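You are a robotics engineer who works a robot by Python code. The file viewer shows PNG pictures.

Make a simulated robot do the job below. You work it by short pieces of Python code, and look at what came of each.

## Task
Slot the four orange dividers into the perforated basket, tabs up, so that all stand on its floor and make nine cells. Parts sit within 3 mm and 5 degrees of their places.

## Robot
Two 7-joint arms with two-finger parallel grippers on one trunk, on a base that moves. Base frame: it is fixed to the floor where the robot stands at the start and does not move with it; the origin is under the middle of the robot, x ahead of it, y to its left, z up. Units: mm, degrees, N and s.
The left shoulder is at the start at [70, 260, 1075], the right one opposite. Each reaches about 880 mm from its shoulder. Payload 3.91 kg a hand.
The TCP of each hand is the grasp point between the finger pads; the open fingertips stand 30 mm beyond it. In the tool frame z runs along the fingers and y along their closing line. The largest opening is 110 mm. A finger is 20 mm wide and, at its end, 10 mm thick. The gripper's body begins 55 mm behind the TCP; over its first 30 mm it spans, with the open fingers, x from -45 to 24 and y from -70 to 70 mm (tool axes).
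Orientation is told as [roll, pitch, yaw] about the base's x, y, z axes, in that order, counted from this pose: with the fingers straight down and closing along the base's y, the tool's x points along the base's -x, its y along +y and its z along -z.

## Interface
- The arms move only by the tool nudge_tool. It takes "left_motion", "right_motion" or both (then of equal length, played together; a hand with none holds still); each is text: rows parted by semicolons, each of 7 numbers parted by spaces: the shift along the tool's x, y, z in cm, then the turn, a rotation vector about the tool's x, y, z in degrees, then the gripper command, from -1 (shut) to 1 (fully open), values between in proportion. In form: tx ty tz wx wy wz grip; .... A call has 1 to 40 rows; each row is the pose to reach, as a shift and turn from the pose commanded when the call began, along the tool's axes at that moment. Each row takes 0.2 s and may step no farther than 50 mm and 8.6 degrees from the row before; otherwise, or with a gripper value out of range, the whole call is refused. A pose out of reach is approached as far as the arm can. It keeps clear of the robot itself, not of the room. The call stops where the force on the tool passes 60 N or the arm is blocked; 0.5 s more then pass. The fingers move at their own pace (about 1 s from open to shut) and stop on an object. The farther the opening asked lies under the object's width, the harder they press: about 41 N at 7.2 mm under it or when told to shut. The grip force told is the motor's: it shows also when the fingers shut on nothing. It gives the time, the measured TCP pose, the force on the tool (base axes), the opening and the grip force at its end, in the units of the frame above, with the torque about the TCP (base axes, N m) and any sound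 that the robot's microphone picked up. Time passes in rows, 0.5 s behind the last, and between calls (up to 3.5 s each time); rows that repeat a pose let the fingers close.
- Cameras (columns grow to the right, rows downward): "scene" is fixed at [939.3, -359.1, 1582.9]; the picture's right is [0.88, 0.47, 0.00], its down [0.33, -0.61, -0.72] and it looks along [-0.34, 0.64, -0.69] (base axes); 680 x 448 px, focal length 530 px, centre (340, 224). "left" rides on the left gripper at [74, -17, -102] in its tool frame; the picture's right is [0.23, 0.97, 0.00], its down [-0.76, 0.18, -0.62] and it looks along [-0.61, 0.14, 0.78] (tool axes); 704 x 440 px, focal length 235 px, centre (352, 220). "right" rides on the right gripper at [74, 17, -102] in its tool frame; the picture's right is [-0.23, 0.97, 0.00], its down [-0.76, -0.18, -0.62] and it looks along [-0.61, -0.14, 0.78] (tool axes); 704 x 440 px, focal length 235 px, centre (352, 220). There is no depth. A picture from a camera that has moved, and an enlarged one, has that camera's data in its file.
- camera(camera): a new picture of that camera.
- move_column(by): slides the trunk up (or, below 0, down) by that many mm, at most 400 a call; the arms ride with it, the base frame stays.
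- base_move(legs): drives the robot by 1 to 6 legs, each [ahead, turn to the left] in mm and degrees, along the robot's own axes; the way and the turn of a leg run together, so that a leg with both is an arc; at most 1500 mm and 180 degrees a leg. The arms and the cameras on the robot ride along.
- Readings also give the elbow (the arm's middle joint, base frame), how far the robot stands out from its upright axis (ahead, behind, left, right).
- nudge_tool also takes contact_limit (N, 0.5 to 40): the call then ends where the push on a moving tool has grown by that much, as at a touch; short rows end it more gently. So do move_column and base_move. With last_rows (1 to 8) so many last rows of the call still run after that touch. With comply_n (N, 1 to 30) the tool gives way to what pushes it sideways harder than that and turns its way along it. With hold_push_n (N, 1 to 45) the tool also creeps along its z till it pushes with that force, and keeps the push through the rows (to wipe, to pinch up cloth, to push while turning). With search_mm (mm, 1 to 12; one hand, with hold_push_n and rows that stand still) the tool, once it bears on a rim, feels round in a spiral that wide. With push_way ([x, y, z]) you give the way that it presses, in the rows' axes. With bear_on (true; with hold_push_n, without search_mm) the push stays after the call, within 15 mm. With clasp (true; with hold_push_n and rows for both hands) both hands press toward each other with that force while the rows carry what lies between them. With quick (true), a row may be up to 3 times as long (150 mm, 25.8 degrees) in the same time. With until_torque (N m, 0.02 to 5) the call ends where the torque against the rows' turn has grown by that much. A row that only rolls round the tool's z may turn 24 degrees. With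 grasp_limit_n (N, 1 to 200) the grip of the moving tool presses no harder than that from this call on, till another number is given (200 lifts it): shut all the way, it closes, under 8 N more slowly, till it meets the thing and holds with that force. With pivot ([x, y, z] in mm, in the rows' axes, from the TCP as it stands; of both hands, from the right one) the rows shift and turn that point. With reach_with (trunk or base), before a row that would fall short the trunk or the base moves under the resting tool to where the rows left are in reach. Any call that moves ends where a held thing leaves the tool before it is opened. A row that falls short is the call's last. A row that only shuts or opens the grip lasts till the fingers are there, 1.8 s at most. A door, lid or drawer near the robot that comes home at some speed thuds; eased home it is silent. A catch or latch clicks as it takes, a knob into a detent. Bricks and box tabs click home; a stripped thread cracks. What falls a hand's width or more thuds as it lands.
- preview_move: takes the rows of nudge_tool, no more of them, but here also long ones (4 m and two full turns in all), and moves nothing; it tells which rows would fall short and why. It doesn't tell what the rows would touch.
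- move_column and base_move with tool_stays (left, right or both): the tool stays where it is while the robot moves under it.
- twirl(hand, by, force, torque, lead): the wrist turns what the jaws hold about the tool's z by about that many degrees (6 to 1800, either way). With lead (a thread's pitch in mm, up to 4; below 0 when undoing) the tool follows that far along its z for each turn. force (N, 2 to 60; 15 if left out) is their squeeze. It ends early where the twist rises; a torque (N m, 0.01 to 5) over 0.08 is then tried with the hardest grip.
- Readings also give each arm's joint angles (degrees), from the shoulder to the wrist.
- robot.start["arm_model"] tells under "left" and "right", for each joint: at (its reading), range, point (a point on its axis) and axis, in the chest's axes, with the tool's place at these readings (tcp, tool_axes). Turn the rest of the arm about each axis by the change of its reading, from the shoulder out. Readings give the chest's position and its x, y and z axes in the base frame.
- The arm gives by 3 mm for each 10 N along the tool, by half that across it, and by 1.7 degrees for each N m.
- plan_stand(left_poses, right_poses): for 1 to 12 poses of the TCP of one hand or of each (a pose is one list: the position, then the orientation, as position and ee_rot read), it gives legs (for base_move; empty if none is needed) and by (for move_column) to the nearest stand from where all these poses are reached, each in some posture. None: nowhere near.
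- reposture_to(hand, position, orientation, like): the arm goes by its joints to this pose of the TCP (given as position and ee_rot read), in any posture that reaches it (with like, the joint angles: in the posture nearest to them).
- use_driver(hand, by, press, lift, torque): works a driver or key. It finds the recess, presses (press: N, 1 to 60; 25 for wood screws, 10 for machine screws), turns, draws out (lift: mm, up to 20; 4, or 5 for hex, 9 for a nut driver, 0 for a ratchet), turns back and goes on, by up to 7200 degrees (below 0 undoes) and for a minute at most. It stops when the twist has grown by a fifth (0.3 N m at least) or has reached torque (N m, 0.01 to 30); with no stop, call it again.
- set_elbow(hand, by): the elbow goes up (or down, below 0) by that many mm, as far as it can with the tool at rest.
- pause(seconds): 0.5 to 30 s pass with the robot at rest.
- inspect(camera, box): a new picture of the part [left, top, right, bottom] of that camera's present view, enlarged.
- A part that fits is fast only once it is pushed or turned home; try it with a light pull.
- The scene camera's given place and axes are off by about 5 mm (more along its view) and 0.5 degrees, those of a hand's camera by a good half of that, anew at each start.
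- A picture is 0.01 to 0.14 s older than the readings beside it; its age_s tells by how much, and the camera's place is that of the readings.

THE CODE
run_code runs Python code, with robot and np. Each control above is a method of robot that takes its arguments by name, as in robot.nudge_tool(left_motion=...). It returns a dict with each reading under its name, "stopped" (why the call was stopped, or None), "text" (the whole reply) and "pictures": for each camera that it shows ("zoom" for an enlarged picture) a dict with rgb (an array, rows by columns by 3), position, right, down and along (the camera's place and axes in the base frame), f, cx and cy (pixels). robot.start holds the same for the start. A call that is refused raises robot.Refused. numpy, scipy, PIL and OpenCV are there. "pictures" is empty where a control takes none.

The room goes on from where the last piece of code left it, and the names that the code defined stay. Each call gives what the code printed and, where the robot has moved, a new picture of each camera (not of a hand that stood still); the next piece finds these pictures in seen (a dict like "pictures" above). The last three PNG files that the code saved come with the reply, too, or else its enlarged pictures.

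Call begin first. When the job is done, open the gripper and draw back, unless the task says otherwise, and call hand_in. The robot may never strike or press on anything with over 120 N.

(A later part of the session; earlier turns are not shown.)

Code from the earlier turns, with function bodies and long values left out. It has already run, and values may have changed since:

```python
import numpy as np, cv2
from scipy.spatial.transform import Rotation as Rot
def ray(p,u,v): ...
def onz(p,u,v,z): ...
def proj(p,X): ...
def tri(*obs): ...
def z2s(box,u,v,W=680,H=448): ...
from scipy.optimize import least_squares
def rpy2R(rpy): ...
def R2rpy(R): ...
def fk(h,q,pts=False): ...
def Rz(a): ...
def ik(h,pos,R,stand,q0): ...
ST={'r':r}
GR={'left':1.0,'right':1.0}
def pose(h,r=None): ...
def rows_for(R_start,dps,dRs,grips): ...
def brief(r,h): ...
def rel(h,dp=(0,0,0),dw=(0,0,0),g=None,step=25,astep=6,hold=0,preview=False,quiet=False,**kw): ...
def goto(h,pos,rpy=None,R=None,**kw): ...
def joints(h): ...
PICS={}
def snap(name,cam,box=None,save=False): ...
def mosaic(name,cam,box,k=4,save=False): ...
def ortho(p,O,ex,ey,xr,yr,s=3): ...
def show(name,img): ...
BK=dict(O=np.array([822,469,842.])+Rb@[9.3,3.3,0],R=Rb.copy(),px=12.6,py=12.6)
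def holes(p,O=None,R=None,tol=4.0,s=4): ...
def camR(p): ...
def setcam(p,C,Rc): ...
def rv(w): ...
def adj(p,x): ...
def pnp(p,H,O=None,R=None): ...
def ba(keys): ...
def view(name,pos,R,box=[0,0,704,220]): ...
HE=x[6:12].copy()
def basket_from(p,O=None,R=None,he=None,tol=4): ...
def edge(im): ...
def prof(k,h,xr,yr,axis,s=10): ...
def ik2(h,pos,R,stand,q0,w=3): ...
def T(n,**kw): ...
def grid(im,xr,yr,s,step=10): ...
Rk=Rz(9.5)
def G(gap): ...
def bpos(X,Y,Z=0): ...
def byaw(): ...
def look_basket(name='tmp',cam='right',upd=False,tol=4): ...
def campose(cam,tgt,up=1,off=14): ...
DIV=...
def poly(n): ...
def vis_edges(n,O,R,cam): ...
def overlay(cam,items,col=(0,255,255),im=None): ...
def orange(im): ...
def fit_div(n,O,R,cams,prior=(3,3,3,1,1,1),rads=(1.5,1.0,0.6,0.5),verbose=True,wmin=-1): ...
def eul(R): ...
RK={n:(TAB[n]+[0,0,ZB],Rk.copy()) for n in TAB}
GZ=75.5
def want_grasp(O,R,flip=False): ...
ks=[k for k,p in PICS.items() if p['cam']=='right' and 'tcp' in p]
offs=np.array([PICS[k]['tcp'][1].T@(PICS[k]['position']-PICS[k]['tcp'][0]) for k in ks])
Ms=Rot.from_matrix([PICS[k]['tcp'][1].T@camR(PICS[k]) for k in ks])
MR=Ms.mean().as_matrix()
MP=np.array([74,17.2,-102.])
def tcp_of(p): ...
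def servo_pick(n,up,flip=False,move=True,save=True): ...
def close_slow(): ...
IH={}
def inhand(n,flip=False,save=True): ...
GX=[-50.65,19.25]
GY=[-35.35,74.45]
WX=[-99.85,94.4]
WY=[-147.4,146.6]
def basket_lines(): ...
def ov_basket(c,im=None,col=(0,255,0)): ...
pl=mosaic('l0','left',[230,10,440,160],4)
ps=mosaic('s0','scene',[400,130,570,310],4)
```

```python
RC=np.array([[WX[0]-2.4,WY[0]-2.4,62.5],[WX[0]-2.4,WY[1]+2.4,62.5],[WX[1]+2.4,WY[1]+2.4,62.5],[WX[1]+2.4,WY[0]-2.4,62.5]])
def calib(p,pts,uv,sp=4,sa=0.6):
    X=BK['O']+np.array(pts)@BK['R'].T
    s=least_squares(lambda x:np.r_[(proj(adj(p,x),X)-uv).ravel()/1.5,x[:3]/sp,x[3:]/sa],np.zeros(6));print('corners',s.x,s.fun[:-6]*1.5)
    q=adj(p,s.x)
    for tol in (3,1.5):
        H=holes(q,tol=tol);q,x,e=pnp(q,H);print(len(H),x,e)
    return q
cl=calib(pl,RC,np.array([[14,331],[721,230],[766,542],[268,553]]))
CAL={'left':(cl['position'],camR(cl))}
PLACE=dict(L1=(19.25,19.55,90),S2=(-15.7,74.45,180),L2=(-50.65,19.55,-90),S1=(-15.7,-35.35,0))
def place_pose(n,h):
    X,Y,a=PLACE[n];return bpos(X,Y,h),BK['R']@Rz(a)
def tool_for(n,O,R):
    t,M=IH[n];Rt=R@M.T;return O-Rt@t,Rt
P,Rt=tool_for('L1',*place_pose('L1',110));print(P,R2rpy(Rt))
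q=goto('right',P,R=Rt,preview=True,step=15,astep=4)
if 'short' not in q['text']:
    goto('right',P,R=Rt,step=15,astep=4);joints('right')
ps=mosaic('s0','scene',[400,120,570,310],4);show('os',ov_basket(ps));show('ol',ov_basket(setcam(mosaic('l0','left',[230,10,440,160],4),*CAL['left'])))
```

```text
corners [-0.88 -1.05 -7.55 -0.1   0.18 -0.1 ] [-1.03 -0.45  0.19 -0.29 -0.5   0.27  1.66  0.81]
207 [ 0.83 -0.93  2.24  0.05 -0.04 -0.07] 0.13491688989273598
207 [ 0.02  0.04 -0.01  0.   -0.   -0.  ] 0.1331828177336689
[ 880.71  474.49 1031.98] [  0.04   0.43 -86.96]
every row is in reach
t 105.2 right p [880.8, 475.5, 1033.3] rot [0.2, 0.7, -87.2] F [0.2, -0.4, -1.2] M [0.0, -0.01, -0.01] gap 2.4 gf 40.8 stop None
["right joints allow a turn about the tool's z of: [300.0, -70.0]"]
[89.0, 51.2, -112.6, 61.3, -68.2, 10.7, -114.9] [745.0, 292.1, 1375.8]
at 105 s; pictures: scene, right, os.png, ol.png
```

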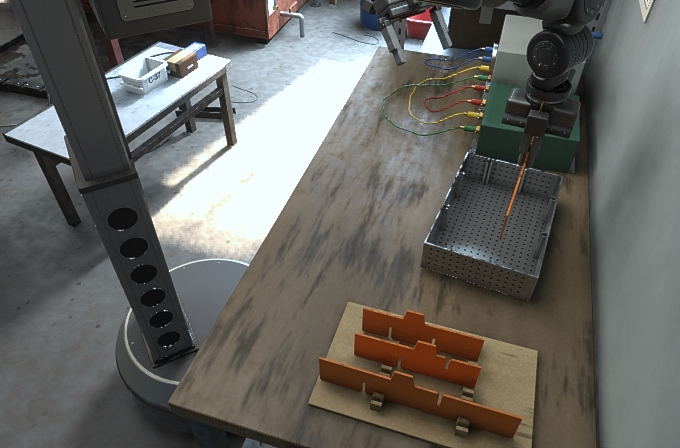

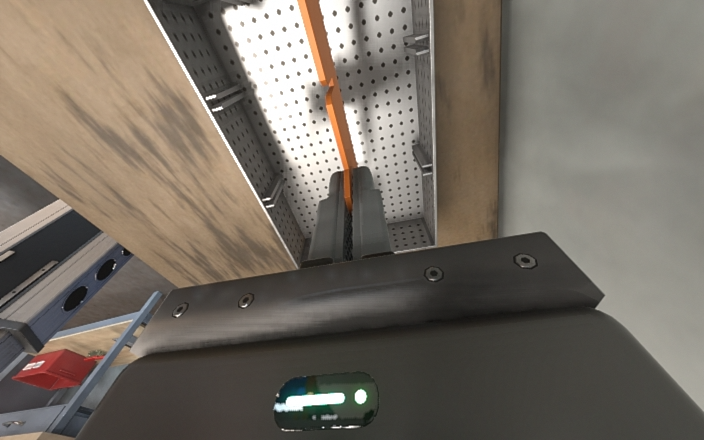

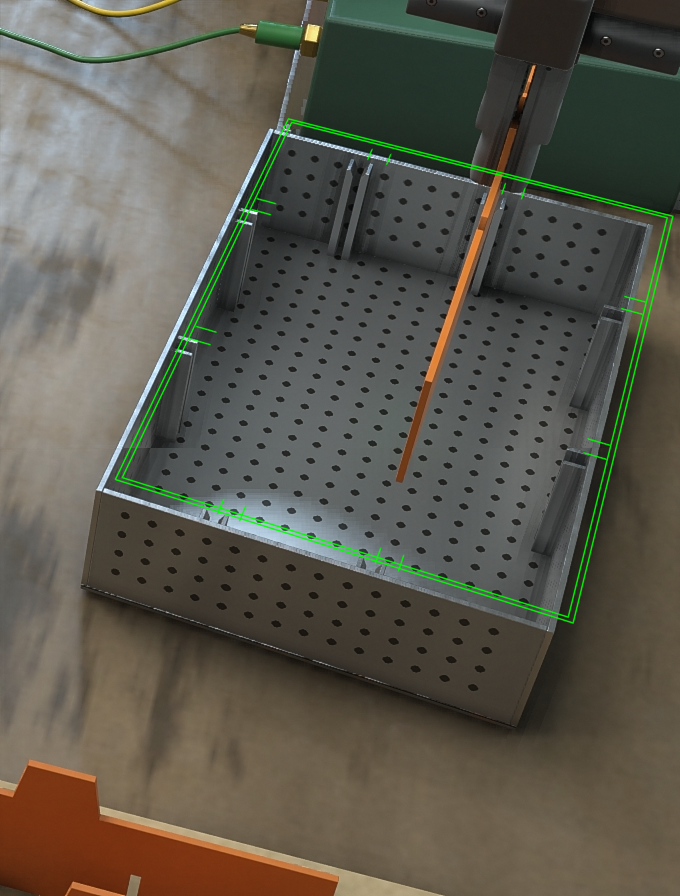

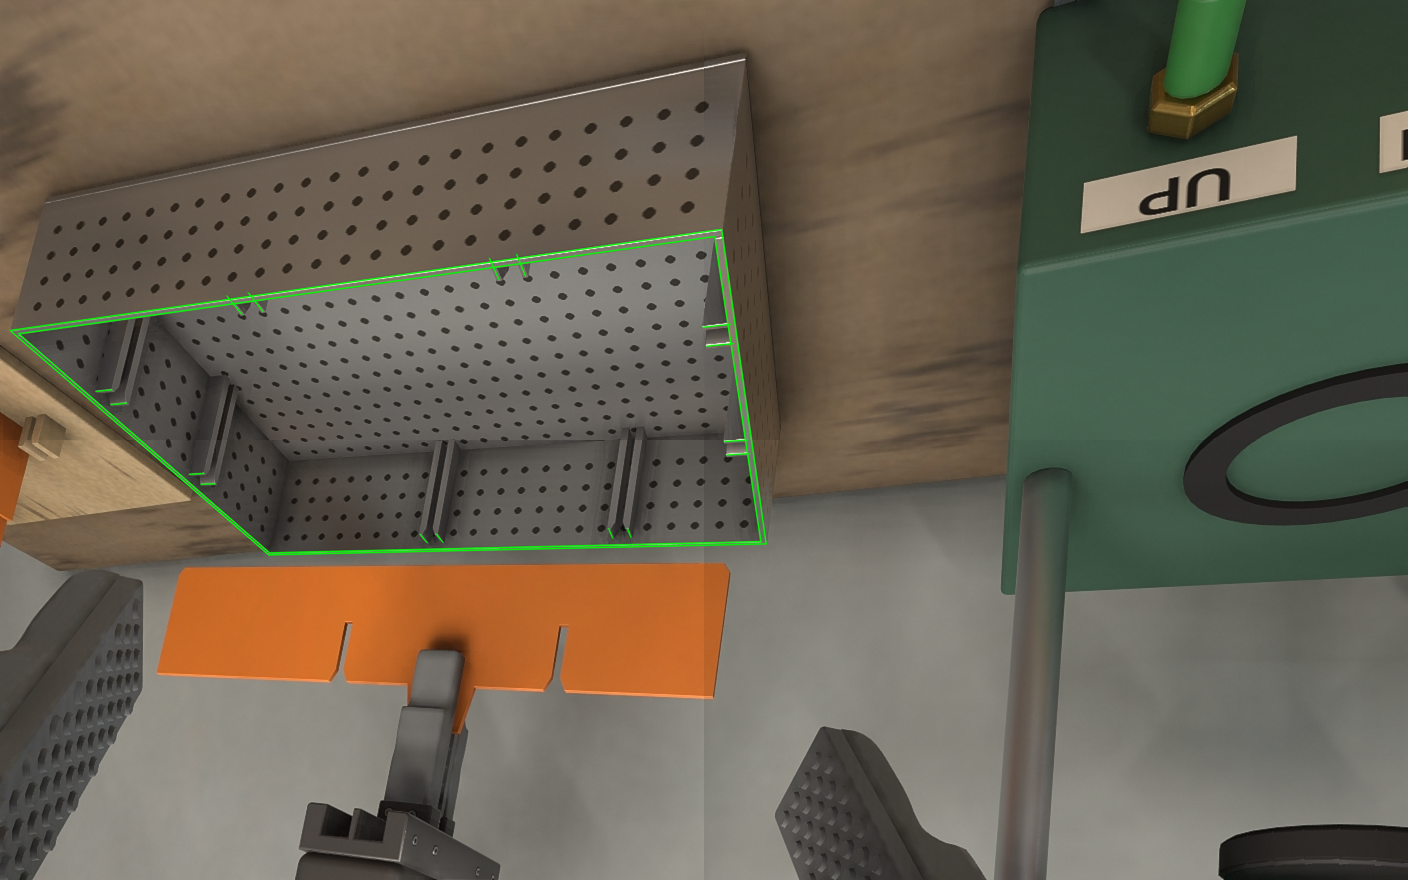

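```python
cs=calib(ps,RC,np.array([[96,490],[270,129],[652,224],[553,631]]),sp=6)
CAL['scene']=(cs['position'],camR(cs))
def pnp_prior(p,H,sp,sa):
    X=BK['O']+np.c_[H[:,0]*BK['px'],H[:,1]*BK['py'],0*H[:,0]]@BK['R'].T
    def f(x):
        e=(proj(adj(p,x),X)-H[:,2:]).ravel()/0.3
        return np.r_[np.sign(e)*np.sqrt(np.log1p(e*e)),x[:3]/sp,x[3:]/sa]
    s=least_squares(f,np.zeros(6));q=adj(p,s.x)
    return q,np.median(abs(proj(q,X)-H[:,2:]))
def reg(q,sp=2,sa=0.3):
    q0=q
    for tol in (4,1.5):
        H=holes(q,tol=tol);q,e=pnp_prior(q0,H,sp,sa)
    dR=camR(q0)@camR(q).T;sh=q0['position']+dR@(BK['O']-q['position'])-BK['O']
    print('  ',q['cam'],'holes',len(H),'err %.2f'%e,'basket seems off by',sh,eul(dR))
    return q
def views(right=True):
    V=[]
    if right:
        p0=mosaic('vr','right',[0,0,704,220],4);V.append(reg(adj(p0,HE)))
    V.append(reg(setcam(mosaic('vl','left',[150,10,440,200],4),*CAL['left'])))
    V.append(reg(setcam(mosaic('vs','scene',[400,110,570,310],4),*CAL['scene'])))
    return V
def crop(c,im,pts,m=25):
    uv=proj(c,pts);a=np.maximum(uv.min(0)-m,0).astype(int);b=(uv.max(0)+m).astype(int);return im[a[1]:b[1],a[0]:b[0]]
def report(n,O,R):
    O0,R0_=place_pose(n,0);d=DIV[n]
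    for nm,u in (('end a',d['a']),('tab',0),('end b',d['b'])):
        print('   ',nm,'along,across,height',R0_.T@(O+R@[u,0,0]-O0)-[u,0,0])
    print('    roll,pitch,yaw',eul(R0_.T@R))
def measure(n,save=True,wmin=-1):
    V=views();c=V[0];Rc=camR(c)@rv(HE[3:]).T
    nom=setcam(c,c['position']-Rc@HE[:3],Rc);p,Rt=tcp_of(nom)
    t,M=IH[n];O,R=p+Rt@t,Rt@M
    print('from the hand camera alone:');report(n,O,R)
    O,R=fit_div(n,O,R,V,prior=(2,1,2,0.4,0.6,0.4),rads=(2,1.2,.8,.6),wmin=wmin);print('three views:');report(n,O,R)
    if save:
        box=BK['O']+np.array([[x,y,z] for x in (-103,97) for y in (-150,150) for z in (0,150)])@BK['R'].T
        for c in V[1:]: show('o_'+c['cam'],crop(c,overlay(c,[(n,O,R)]),box))
    MS.update(O=O,R=R,p=p,Rt=Rt,V=V)
    return O,R
MS={}
def correct(n,h,gain=1.0,turn=True,**kw):
    O,R=MS['O'],MS['R'];O0,R0_=place_pose(n,h);dR=R0_@R.T if turn else np.eye(3)
    pn=O0+dR@(MS['p']-O);dp=pn-MS['p'];dw=np.degrees(Rot.from_matrix(dR).as_rotvec())
    print('move',dp,dw);return rel('right',dp*[gain,gain,1],dw*gain,**kw)
measure('L1');
```

```text
corners [ 4.69 -1.39 -1.08  0.23  0.21  0.22] [ 0.59 -0.39 -0.77 -0.39  0.23  0.51 -0.02  0.21]
280 [-0.63  2.33  2.71  0.11  0.08 -0.13] 0.15486443522769378
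267 [-0.18 -0.49 -0.22 -0.02  0.01  0.01] 0.14291117201929637
   right holes 217 err 0.29 basket seems off by [-0.11 -0.35 -1.42] [-0.03  0.07 -0.16]
   left holes 207 err 0.14 basket seems off by [ 0.04  0.1  -0.08] [-0.01 -0.    0.  ]
   scene holes 264 err 0.12 basket seems off by [-0.    0.04 -0.07] [ 0.04  0.02 -0.  ]
from the hand camera alone:
    end a along,across,height [  1.06  -0.87 110.25]
    tab along,across,height [  1.06  -1.29 110.99]
    end b along,across,height [  1.06  -1.6  111.56]
    roll,pitch,yaw [-0.1  -0.26 -0.15]
L1 fit d [ 0.2   0.02  0.32 -0.45 -0.1   0.03] sd [0.03 0.03 0.03 0.07 0.02 0.01] [(201, 0.11), (547, 0.22), (379, 0.17)]
three views:
    end a along,across,height [  1.38  -1.48 110.29]
    tab along,across,height [  1.38  -1.82 111.32]
    end b along,across,height [  1.37  -2.07 112.09]
    roll,pitch,yaw [-0.55 -0.36 -0.12]
at 105 s; pictures: o_left.png, o_scene.png
```

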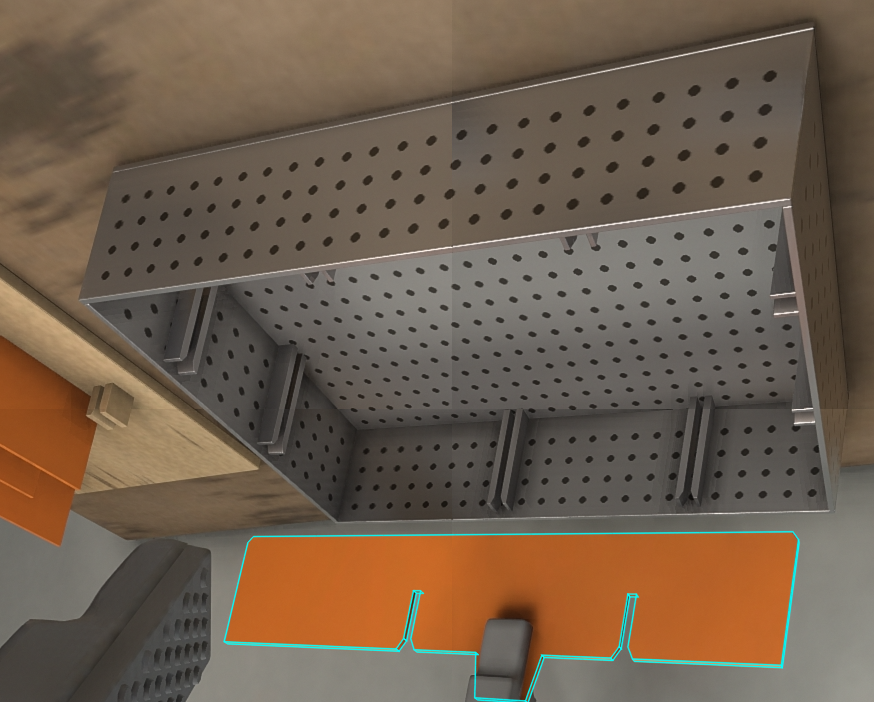

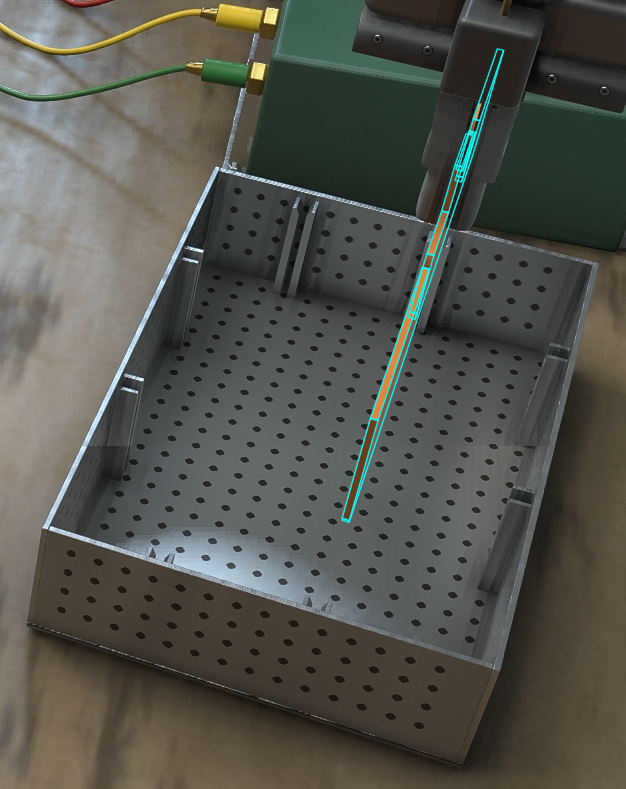

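```python
def measure(n,save=True,wmin=-1):
    V=views();c=V[0];Rc=camR(c)@rv(HE[3:]).T
    nom=setcam(c,c['position']-Rc@HE[:3],Rc);p,Rt=tcp_of(nom)
    t,M=IH[n];O,R=p+Rt@t,Rt@M
    print('from the hand camera alone:');report(n,O,R)
    O,R=fit_div(n,O,R,V,prior=(2,0.5,2,0.03,0.6,0.2),rads=(1.5,1.0,.7,.5),wmin=wmin);print('three views:');report(n,O,R)
    if save:
        box=BK['O']+np.array([[x,y,z] for x in (-103,97) for y in (-150,150) for z in (0,150)])@BK['R'].T
        for c in V[1:]: show('o_'+c['cam'],crop(c,overlay(c,[(n,O,R)]),box))
    MS.update(O=O,R=R,p=p,Rt=Rt,V=V)
    return O,R
measure('L1',save=False)
correct('L1',68,step=10,contact_limit=3)
measure('L1');
```

```text
right holes 216 err 0.29 basket seems off by [-0.11 -0.35 -1.41] [-0.02  0.07 -0.16]
   left holes 207 err 0.14 basket seems off by [ 0.04  0.1  -0.07] [-0.01 -0.    0.  ]
   scene holes 264 err 0.12 basket seems off by [-0.    0.03 -0.06] [0.04 0.02 0.  ]
from the hand camera alone:
    end a along,across,height [  1.08  -0.87 110.26]
    tab along,across,height [  1.07  -1.28 110.99]
    end b along,across,height [  1.07  -1.6  111.55]
    roll,pitch,yaw [-0.1  -0.26 -0.14]
L1 fit d [ 0.16 -0.05  0.37 -0.02 -0.1   0.04] sd [0.03 0.02 0.03 0.03 0.02 0.01] [(201, 0.11), (544, 0.24), (397, 0.16)]
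three views:
    end a along,across,height [  1.36  -1.07 110.34]
    tab along,across,height [  1.35  -1.36 111.36]
    end b along,across,height [  1.35  -1.59 112.14]
    roll,pitch,yaw [-0.12 -0.36 -0.1 ]
move [ -1.15  -0.95 -43.36] [-0.36  0.1   0.1 ]
t 107.3 right p [880.5, 474.4, 988.2] rot [-0.2, 0.2, -87.2] F [-0.8, 0.1, -0.5] M [0.02, 0.01, -0.01] gap 2.4 gf 41.1 stop None
["right joints allow a turn about the tool's z of: [300.0, -70.0]"]
   right holes 195 err 0.33 basket seems off by [ 0.06 -0.44  0.63] [ 0.03 -0.03  0.01]
   left holes 207 err 0.14 basket seems off by [-0.11 -0.02  0.12] [ 0.   -0.01 -0.  ]
   scene holes 265 err 0.12 basket seems off by [-0.01  0.06 -0.1 ] [ 0.04  0.02 -0.  ]
from the hand camera alone:
    end a along,across,height [-0.64  0.34 67.49]
    tab along,across,height [-0.64 -0.15 66.39]
    end b along,across,height [-0.65 -0.52 65.57]
    roll,pitch,yaw [ 0.17  0.38 -0.17]
L1 fit d [ 0.11 -0.02  0.38 -0.01 -0.16  0.02] sd [0.03 0.02 0.02 0.03 0.02 0.01] [(187, 0.1), (566, 0.17), (414, 0.14)]
three views:
    end a along,across,height [-0.34  0.24 67.41]
    tab along,across,height [-0.34 -0.18 66.77]
    end b along,across,height [-0.34 -0.5  66.29]
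    roll,pitch,yaw [ 0.16  0.22 -0.15]
at 107 s; pictures: scene, right, o_left.png, o_scene.png
```

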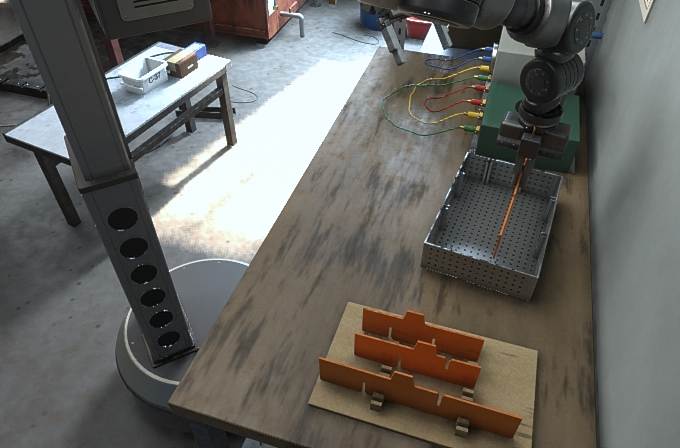

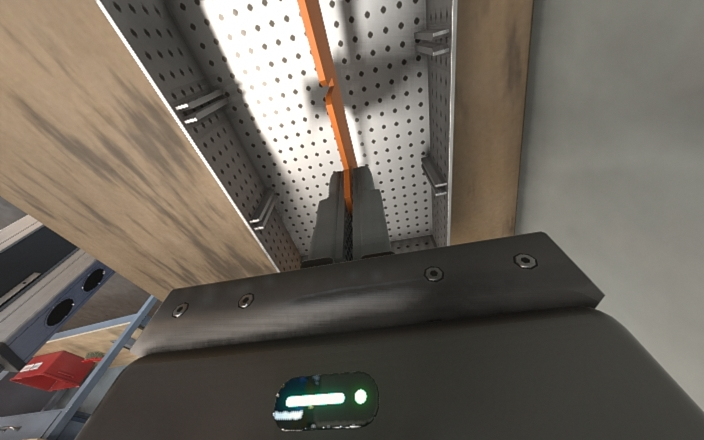

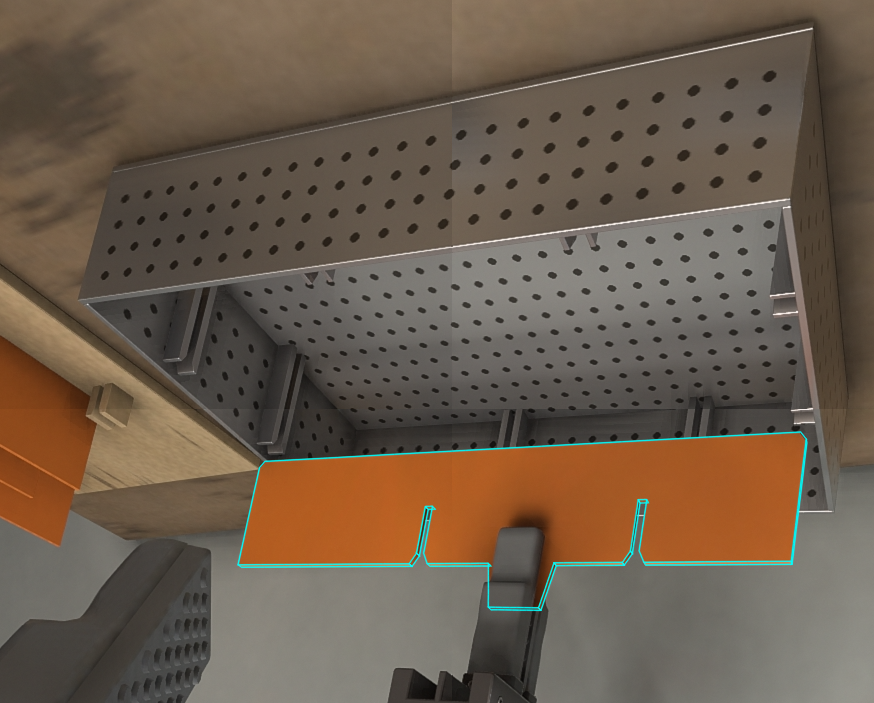

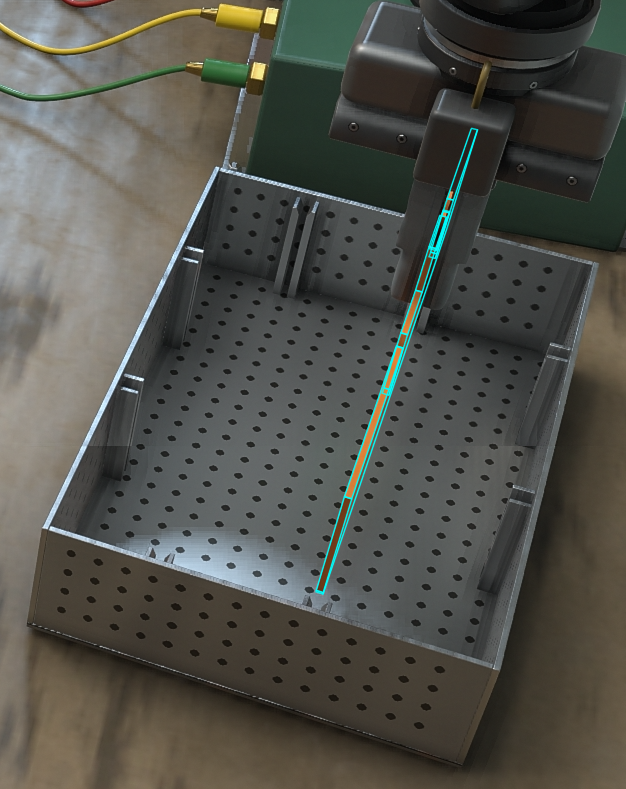

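```python
correct('L1',35,gain=0.6,step=3,contact_limit=4)
measure('L1',wmin=30);
```

```text
move [ -0.39   0.02 -31.77] [ 0.23 -0.15  0.15]
t 110.3 right p [879.5, 472.2, 956.0] rot [-0.2, 0.2, -87.1] F [0.4, 0.5, -1.7] M [0.03, -0.01, 0.04] gap 2.4 gf 41.4 stop None
["right joints allow a turn about the tool's z of: [320.0, -70.0]"]
   right holes 183 err 0.36 basket seems off by [-0.48  0.14 -0.56] [ 0.13  0.03 -0.05]
   left holes 167 err 0.14 basket seems off by [-0.14  0.1   0.06] [ 0.02 -0.04  0.02]
   scene holes 267 err 0.13 basket seems off by [ 0.    0.02 -0.05] [ 0.04  0.01 -0.  ]
from the hand camera alone:
    end a along,across,height [-2.71  0.69 37.21]
    tab along,across,height [-2.72  0.43 36.21]
    end b along,across,height [-2.72  0.23 35.45]
    roll,pitch,yaw [ 0.12  0.35 -0.09]
L1 fit d [ 0.09 -0.03  0.4  -0.   -0.13  0.1 ] sd [0.03 0.02 0.03 0.03 0.02 0.01] [(181, 0.1), (488, 0.18), (349, 0.18)]
three views:
    end a along,across,height [-2.46  0.37 37.23]
    tab along,across,height [-2.46  0.39 36.6 ]
    end b along,across,height [-2.46  0.41 36.13]
    roll,pitch,yaw [0.12 0.22 0.01]
at 110 s; pictures: scene, right, o_left.png, o_scene.png
```

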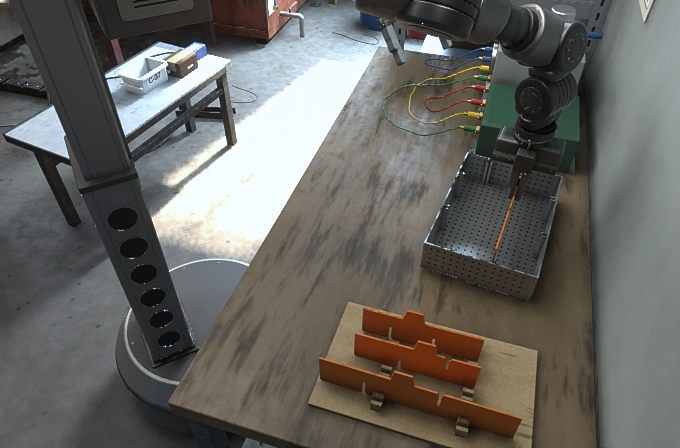

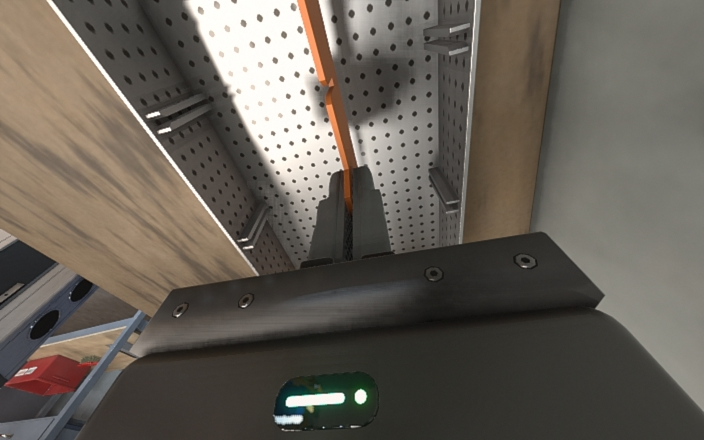

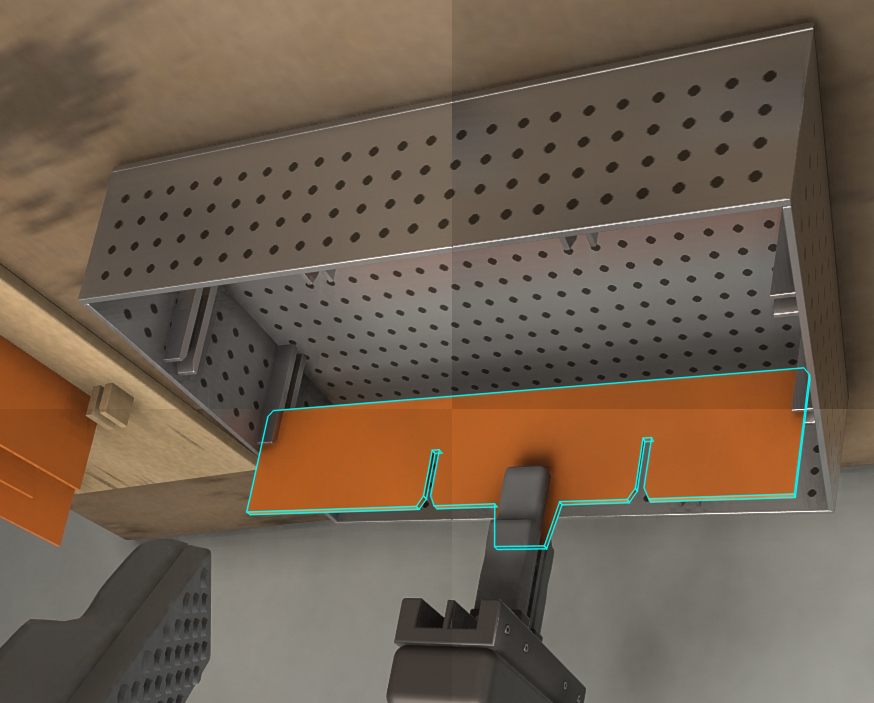

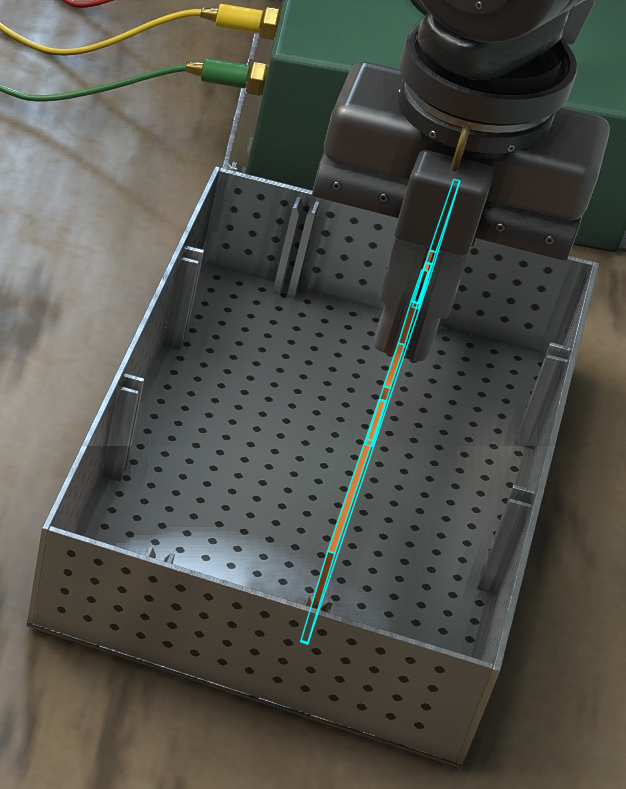

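```python
correct('L1',5,gain=0.8,step=3,contact_limit=5)
measure('L1',wmin=28);
```

```text
move [  0.12   2.19 -31.61] [ 0.22 -0.1  -0.01]
t 113.0 right p [879.6, 475.4, 926.9] rot [-0.1, 0.6, -87.2] F [-0.2, 0.2, -0.6] M [-0.03, 0.01, 0.01] gap 2.4 gf 41.4 stop None
["right joints allow a turn about the tool's z of: [330.0, -70.0]"]
   right holes 156 err 0.44 basket seems off by [ 0.17 -0.32 -0.23] [ 0.1   0.2  -0.06]
   left holes 82 err 0.13 basket seems off by [-0.13  0.09  0.15] [ 0.03 -0.16  0.03]
   scene holes 258 err 0.13 basket seems off by [ 0.01 -0.   -0.04] [ 0.04  0.01 -0.  ]
from the hand camera alone:
    end a along,across,height [0.73 0.36 5.42]
    tab along,across,height [0.73 0.25 5.59]
    end b along,across,height [0.73 0.18 5.72]
    roll,pitch,yaw [ 0.13 -0.06 -0.04]
L1 fit d [ 0.15 -0.06  0.38  0.   -0.14  0.07] sd [0.03 0.02 0.03 0.03 0.02 0.01] [(193, 0.1), (489, 0.17), (327, 0.15)]
three views:
    end a along,across,height [1.04 0.12 5.41]
    tab along,across,height [1.04 0.2  5.97]
    end b along,across,height [1.04 0.27 6.39]
    roll,pitch,yaw [ 0.14 -0.19  0.03]
at 113 s; pictures: scene, right, o_left.png, o_scene.png
```

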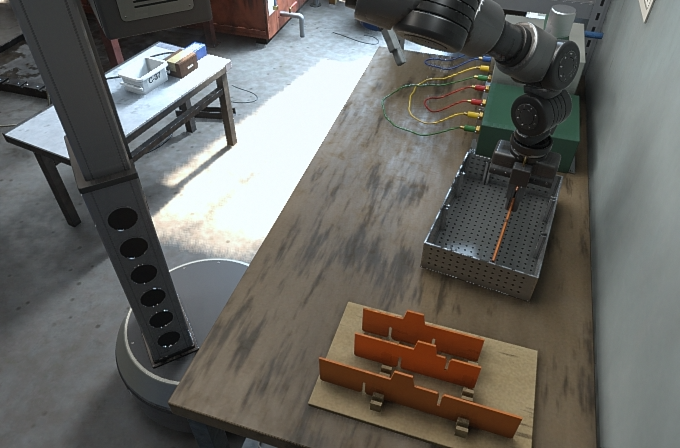

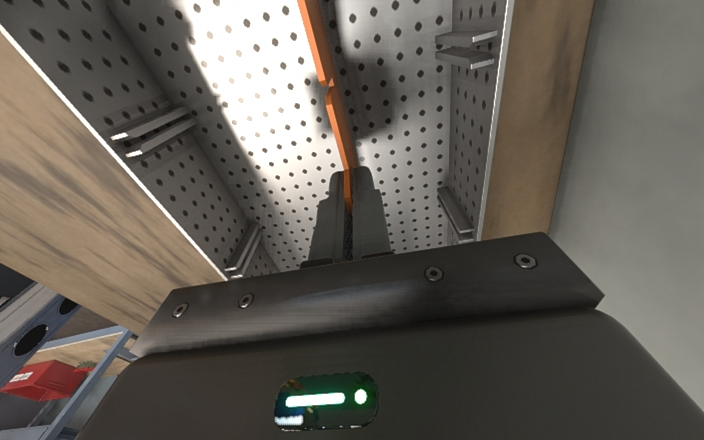

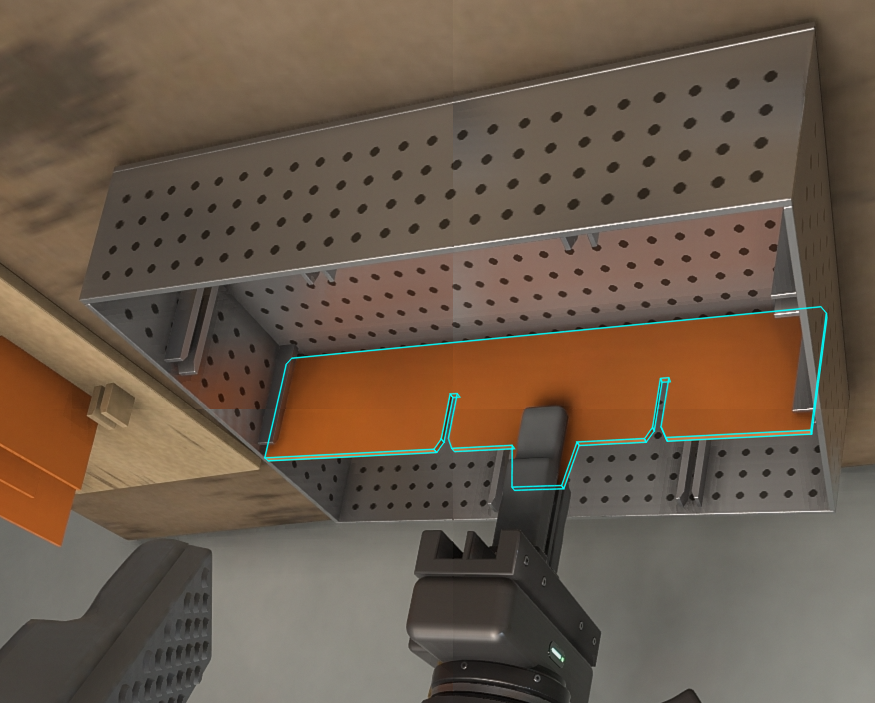

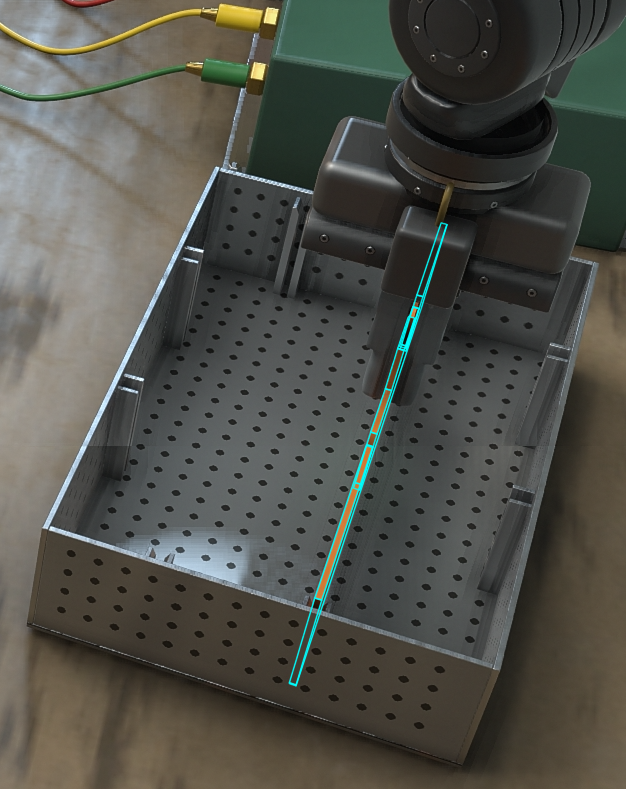

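```python
correct('L1',2.5,gain=0.8,step=2,contact_limit=5)
rel('right',[0,0,-6],step=1,contact_limit=3)
measure('L1',wmin=28,save=False);show('o',overlay(MS['V'][1],[('L1',MS['O'],MS['R'])])[100:700,300:1100])
```

```text
move [ 0.07 -0.78 -3.47] [-0.19 -0.15 -0.03]
t 113.9 right p [879.5, 473.0, 922.4] rot [-0.1, 0.3, -87.0] F [0.6, 0.2, -1.3] M [0.03, 0.0, 0.0] gap 2.4 gf 41.2 stop None
["right joints allow a turn about the tool's z of: [330.0, -70.0]"]
t 115.4 right p [879.6, 472.9, 921.0] rot [0.0, 0.4, -87.0] F [-0.5, 0.1, 1.2] M [0.12, 0.02, -0.04] gap 2.4 gf 41.4 stop stopped in row 5 (right hand): the force on the tool changed by as much as was asked; the commanded pose now lies on the row's line, as far along as the tool got
["right joints allow a turn about the tool's z of: [330.0, -70.0]", "stopped in row 5 (right hand): the force on the tool changed by as much as was asked; the commanded pose now lies on the row's line, as far along as the tool got"]
   right holes 148 err 0.42 basket seems off by [ 0.06  0.6  -0.25] [ 0.03  0.03 -0.16]
   left holes 82 err 0.12 basket seems off by [ 0.08  0.3  -0.02] [ 0.03 -0.14  0.04]
   scene holes 255 err 0.13 basket seems off by [-0.    0.02 -0.06] [ 0.04  0.01 -0.01]
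from the hand camera alone:
    end a along,across,height [-1.12 -0.51  0.14]
    tab along,across,height [-1.12 -0.49 -0.2 ]
    end b along,across,height [-1.12 -0.47 -0.45]
    roll,pitch,yaw [-0.02  0.12  0.01]
L1 fit d [ 0.14 -0.02  0.3   0.01 -0.09  0.04] sd [0.03 0.02 0.03 0.03 0.02 0.01] [(184, 0.09), (470, 0.19), (332, 0.14)]
three views:
    end a along,across,height [-0.87 -0.64  0.17]
    tab along,across,height [-0.87 -0.5   0.1 ]
    end b along,across,height [-0.87 -0.39  0.05]
    roll,pitch,yaw [-0.02  0.02  0.05]
at 115 s; pictures: scene, right, o.png
```

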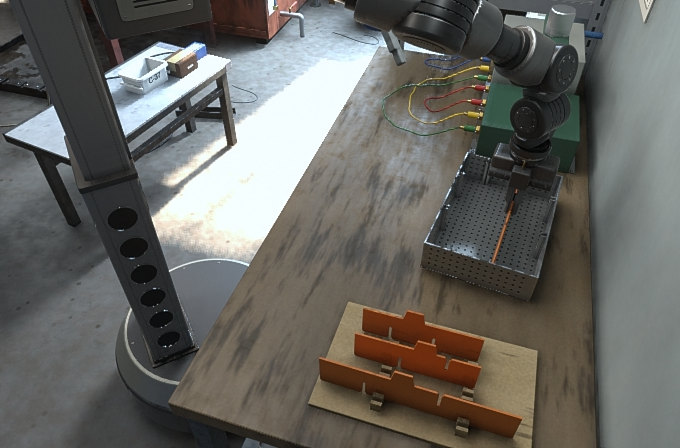

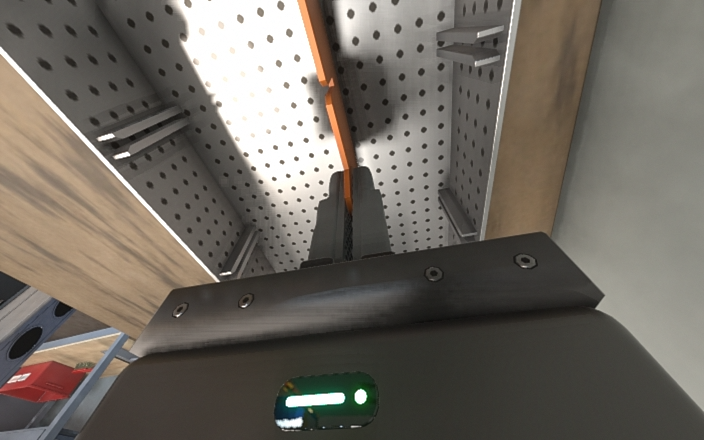

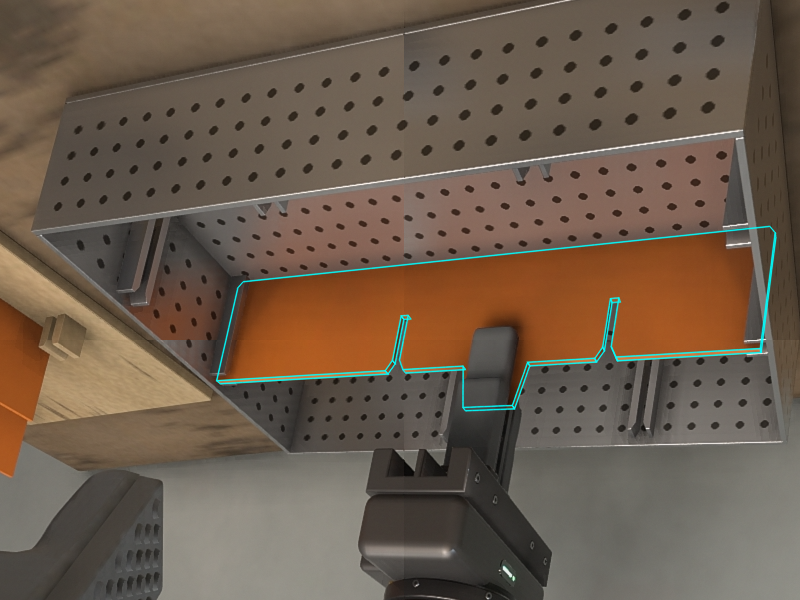

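```python
rel('right',BK['R']@[0,0.7,0.2],quiet=True)
rel('right',g=G(20),hold=2)
rel('right',[0,0,50],step=10,contact_limit=3)
rel('right',[0,0,60],quiet=True)
DONE={}
def check(names,right=True,save=True):
    V=views(right)
    for n in names:
        O,R=DONE.get(n) or place_pose(n,0)
        DONE[n]=fit_div(n,O,R,V,prior=(2,1,1,0.5,0.5,0.3),rads=(1.5,1.0,.7,.5),wmin=28);report(n,*DONE[n])
    return V
V=check(['L1'])
goto('right',[860,280,1040],[0,0,-200],quiet=True,g=G(26))
goto('right',[850,150,1030],[0,0,-300],quiet=True)
goto('right',RK['S2'][0]*[1,1,0]+[0,0,1005],[0,0,9.5]);joints('right')
servo_pick('S2',42,flip=True,move=False);
```

```text
t 117.1 right p [879.3, 474.2, 921.0] rot [0.1, 0.4, -87.1] F [-0.2, 1.1, 0.8] M [0.01, 0.01, 0.04] gap 20.1 gf 0.0 stop None
["right joints allow a turn about the tool's z of: [330.0, -70.0]"]
t 119.6 right p [879.9, 475.3, 972.1] rot [0.1, 0.4, -87.1] F [-0.6, 0.4, 0.3] M [0.04, 0.0, 0.02] gap 20.1 gf 0.1 stop None
["right joints allow a turn about the tool's z of: [310.0, -70.0]"]
   right holes 218 err 0.28 basket seems off by [-0.77 -0.21 -0.02] [ 0.03  0.02 -0.09]
   left holes 82 err 0.13 basket seems off by [-0.04  0.21  0.1 ] [ 0.04 -0.15  0.04]
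   scene holes 271 err 0.13 basket seems off by [-0.    0.04 -0.07] [ 0.04  0.01 -0.01]
L1 fit d [-0.31 -0.03  0.01  0.26  0.03 -0.1 ] sd [0.03 0.02 0.03 0.08 0.02 0.01] [(344, 0.1), (493, 0.19), (524, 0.18)]
    end a along,across,height [-0.34  0.58  0.09]
    tab along,across,height [-0.34  0.29  0.01]
    end b along,across,height [-0.34  0.06 -0.05]
    roll,pitch,yaw [ 0.26  0.03 -0.1 ]
t 131.5 right p [849.8, 89.0, 1004.9] rot [0.0, 0.1, 9.4] F [-1.0, -0.5, -0.4] M [0.01, 0.01, -0.02] gap 26.5 gf 0.1 stop None
["right joints allow a turn about the tool's z of: [50.0, -300.0]"]
[66.3, 98.4, -100.0, 82.7, -57.2, 7.4, 122.3] [666.2, 3.0, 1392.5]
S2 fit d [-1.16 -0.03  0.05 -0.06  0.   -0.05] sd [0.17 0.05 0.38 0.03 0.12 0.02] [(481, 0.06)]
to go [ -0.76  -3.04 -37.86] turn [-0.05 -0.07  0.17]
at 131 s; pictures: scene, right, o.png
```

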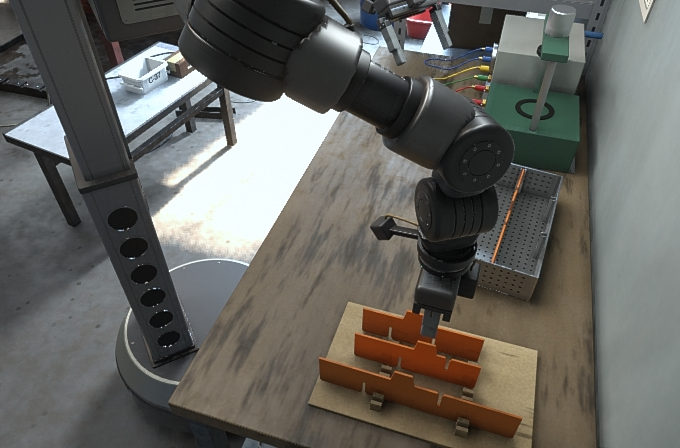

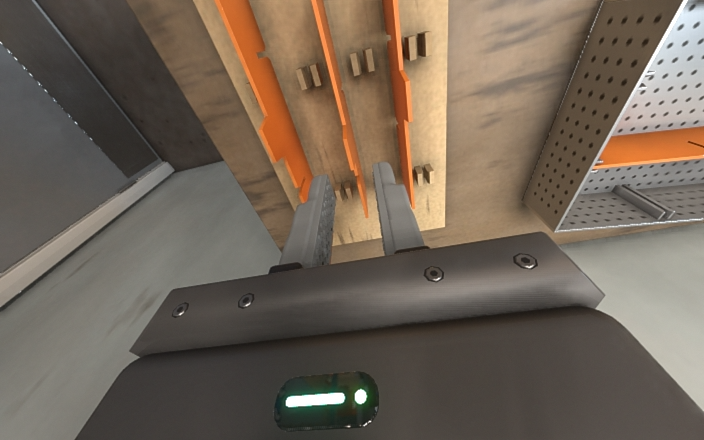

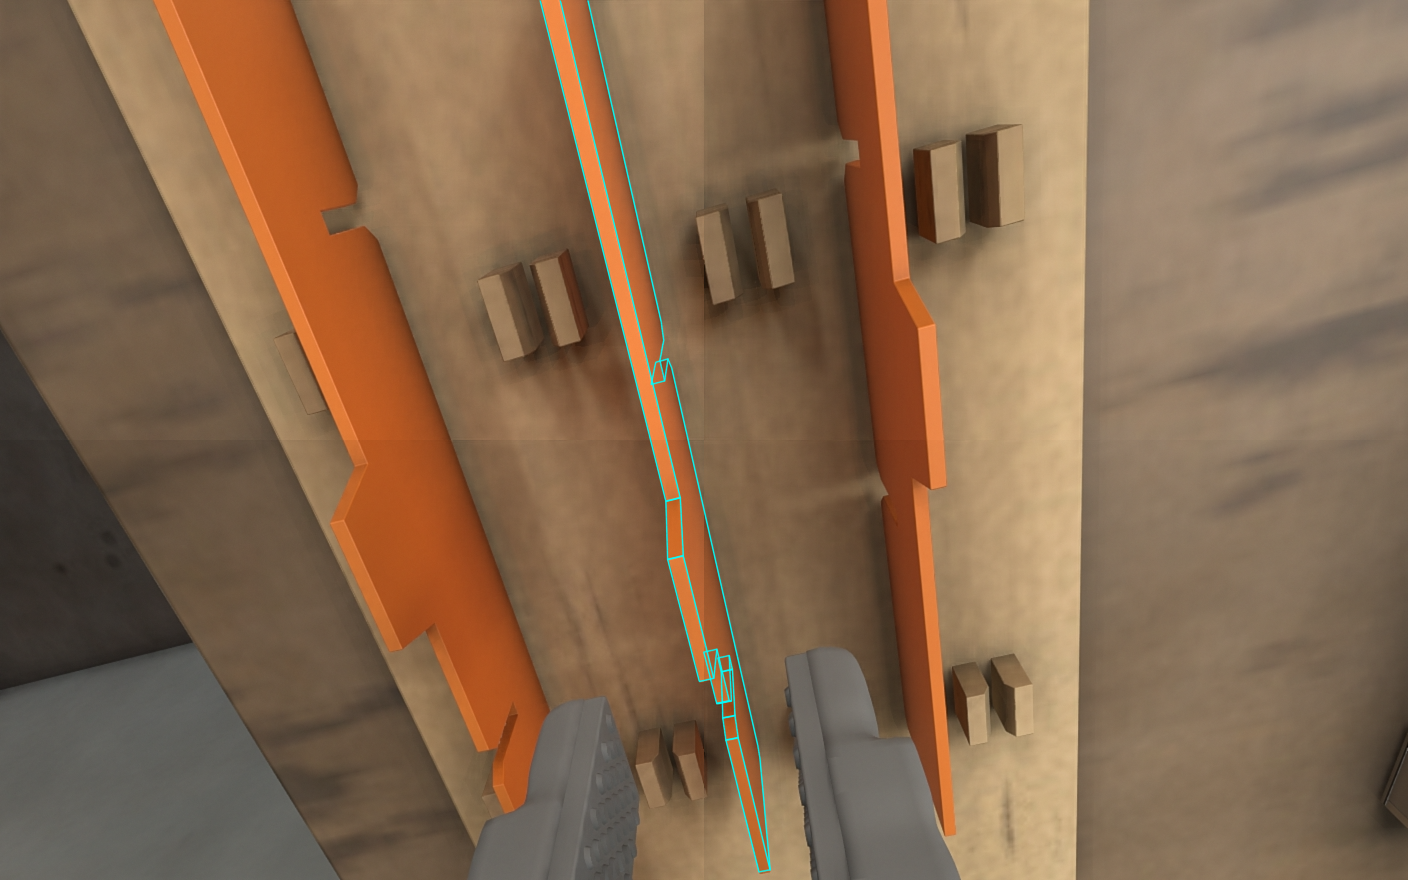

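```python
def approach(n,flip):
    servo_pick(n,42,flip,save=False)
    servo_pick(n,0,flip,save=False)
    for i in range(3):
        dp,dw=servo_pick(n,0,flip,move=False)
        if abs((Rk.T@dp)[1])<0.7 and abs((Rk.T@dp)[0])<1.5 and abs(dp[2])<2: return True
        rel('right',dp*0.7,dw*0.5,contact_limit=3,quiet=True)
    return False
print(approach('S2',True))
```

```text
S2 fit d [-1.15 -0.03  0.03 -0.06  0.02 -0.05] sd [0.18 0.05 0.39 0.03 0.13 0.02] [(482, 0.06)]
to go [ -0.75  -3.04 -37.87] turn [-0.05 -0.06  0.17]
t 133.5 right p [851.1, 83.4, 967.3] rot [-0.5, 0.1, 9.6] F [-0.2, 0.7, 0.7] M [0.0, 0.01, -0.01] gap 26.5 gf 0.1 stop None
["right joints allow a turn about the tool's z of: [50.0, -290.0]"]
S2 fit d [-1.35  0.44  0.02 -0.02 -0.02 -0.08] sd [0.2  0.05 0.39 0.04 0.15 0.03] [(407, 0.08)]
to go [ -0.69   2.6  -42.88] turn [0.4  0.11 0.07]
t 135.8 right p [850.7, 86.4, 924.6] rot [0.0, 0.2, 9.4] F [0.5, -0.1, 1.0] M [-0.02, 0.0, -0.03] gap 26.5 gf 0.1 stop None
["right joints allow a turn about the tool's z of: [40.0, -290.0]"]
S2 fit d [-1.88  0.21 -0.28 -0.01  0.02 -0.04] sd [0.28 0.08 0.52 0.05 0.16 0.04] [(287, 0.07)]
to go [-0.54  0.42 -1.18] turn [-0.08 -0.04  0.11]
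True
at 136 s; pictures: scene, right, o.png
```

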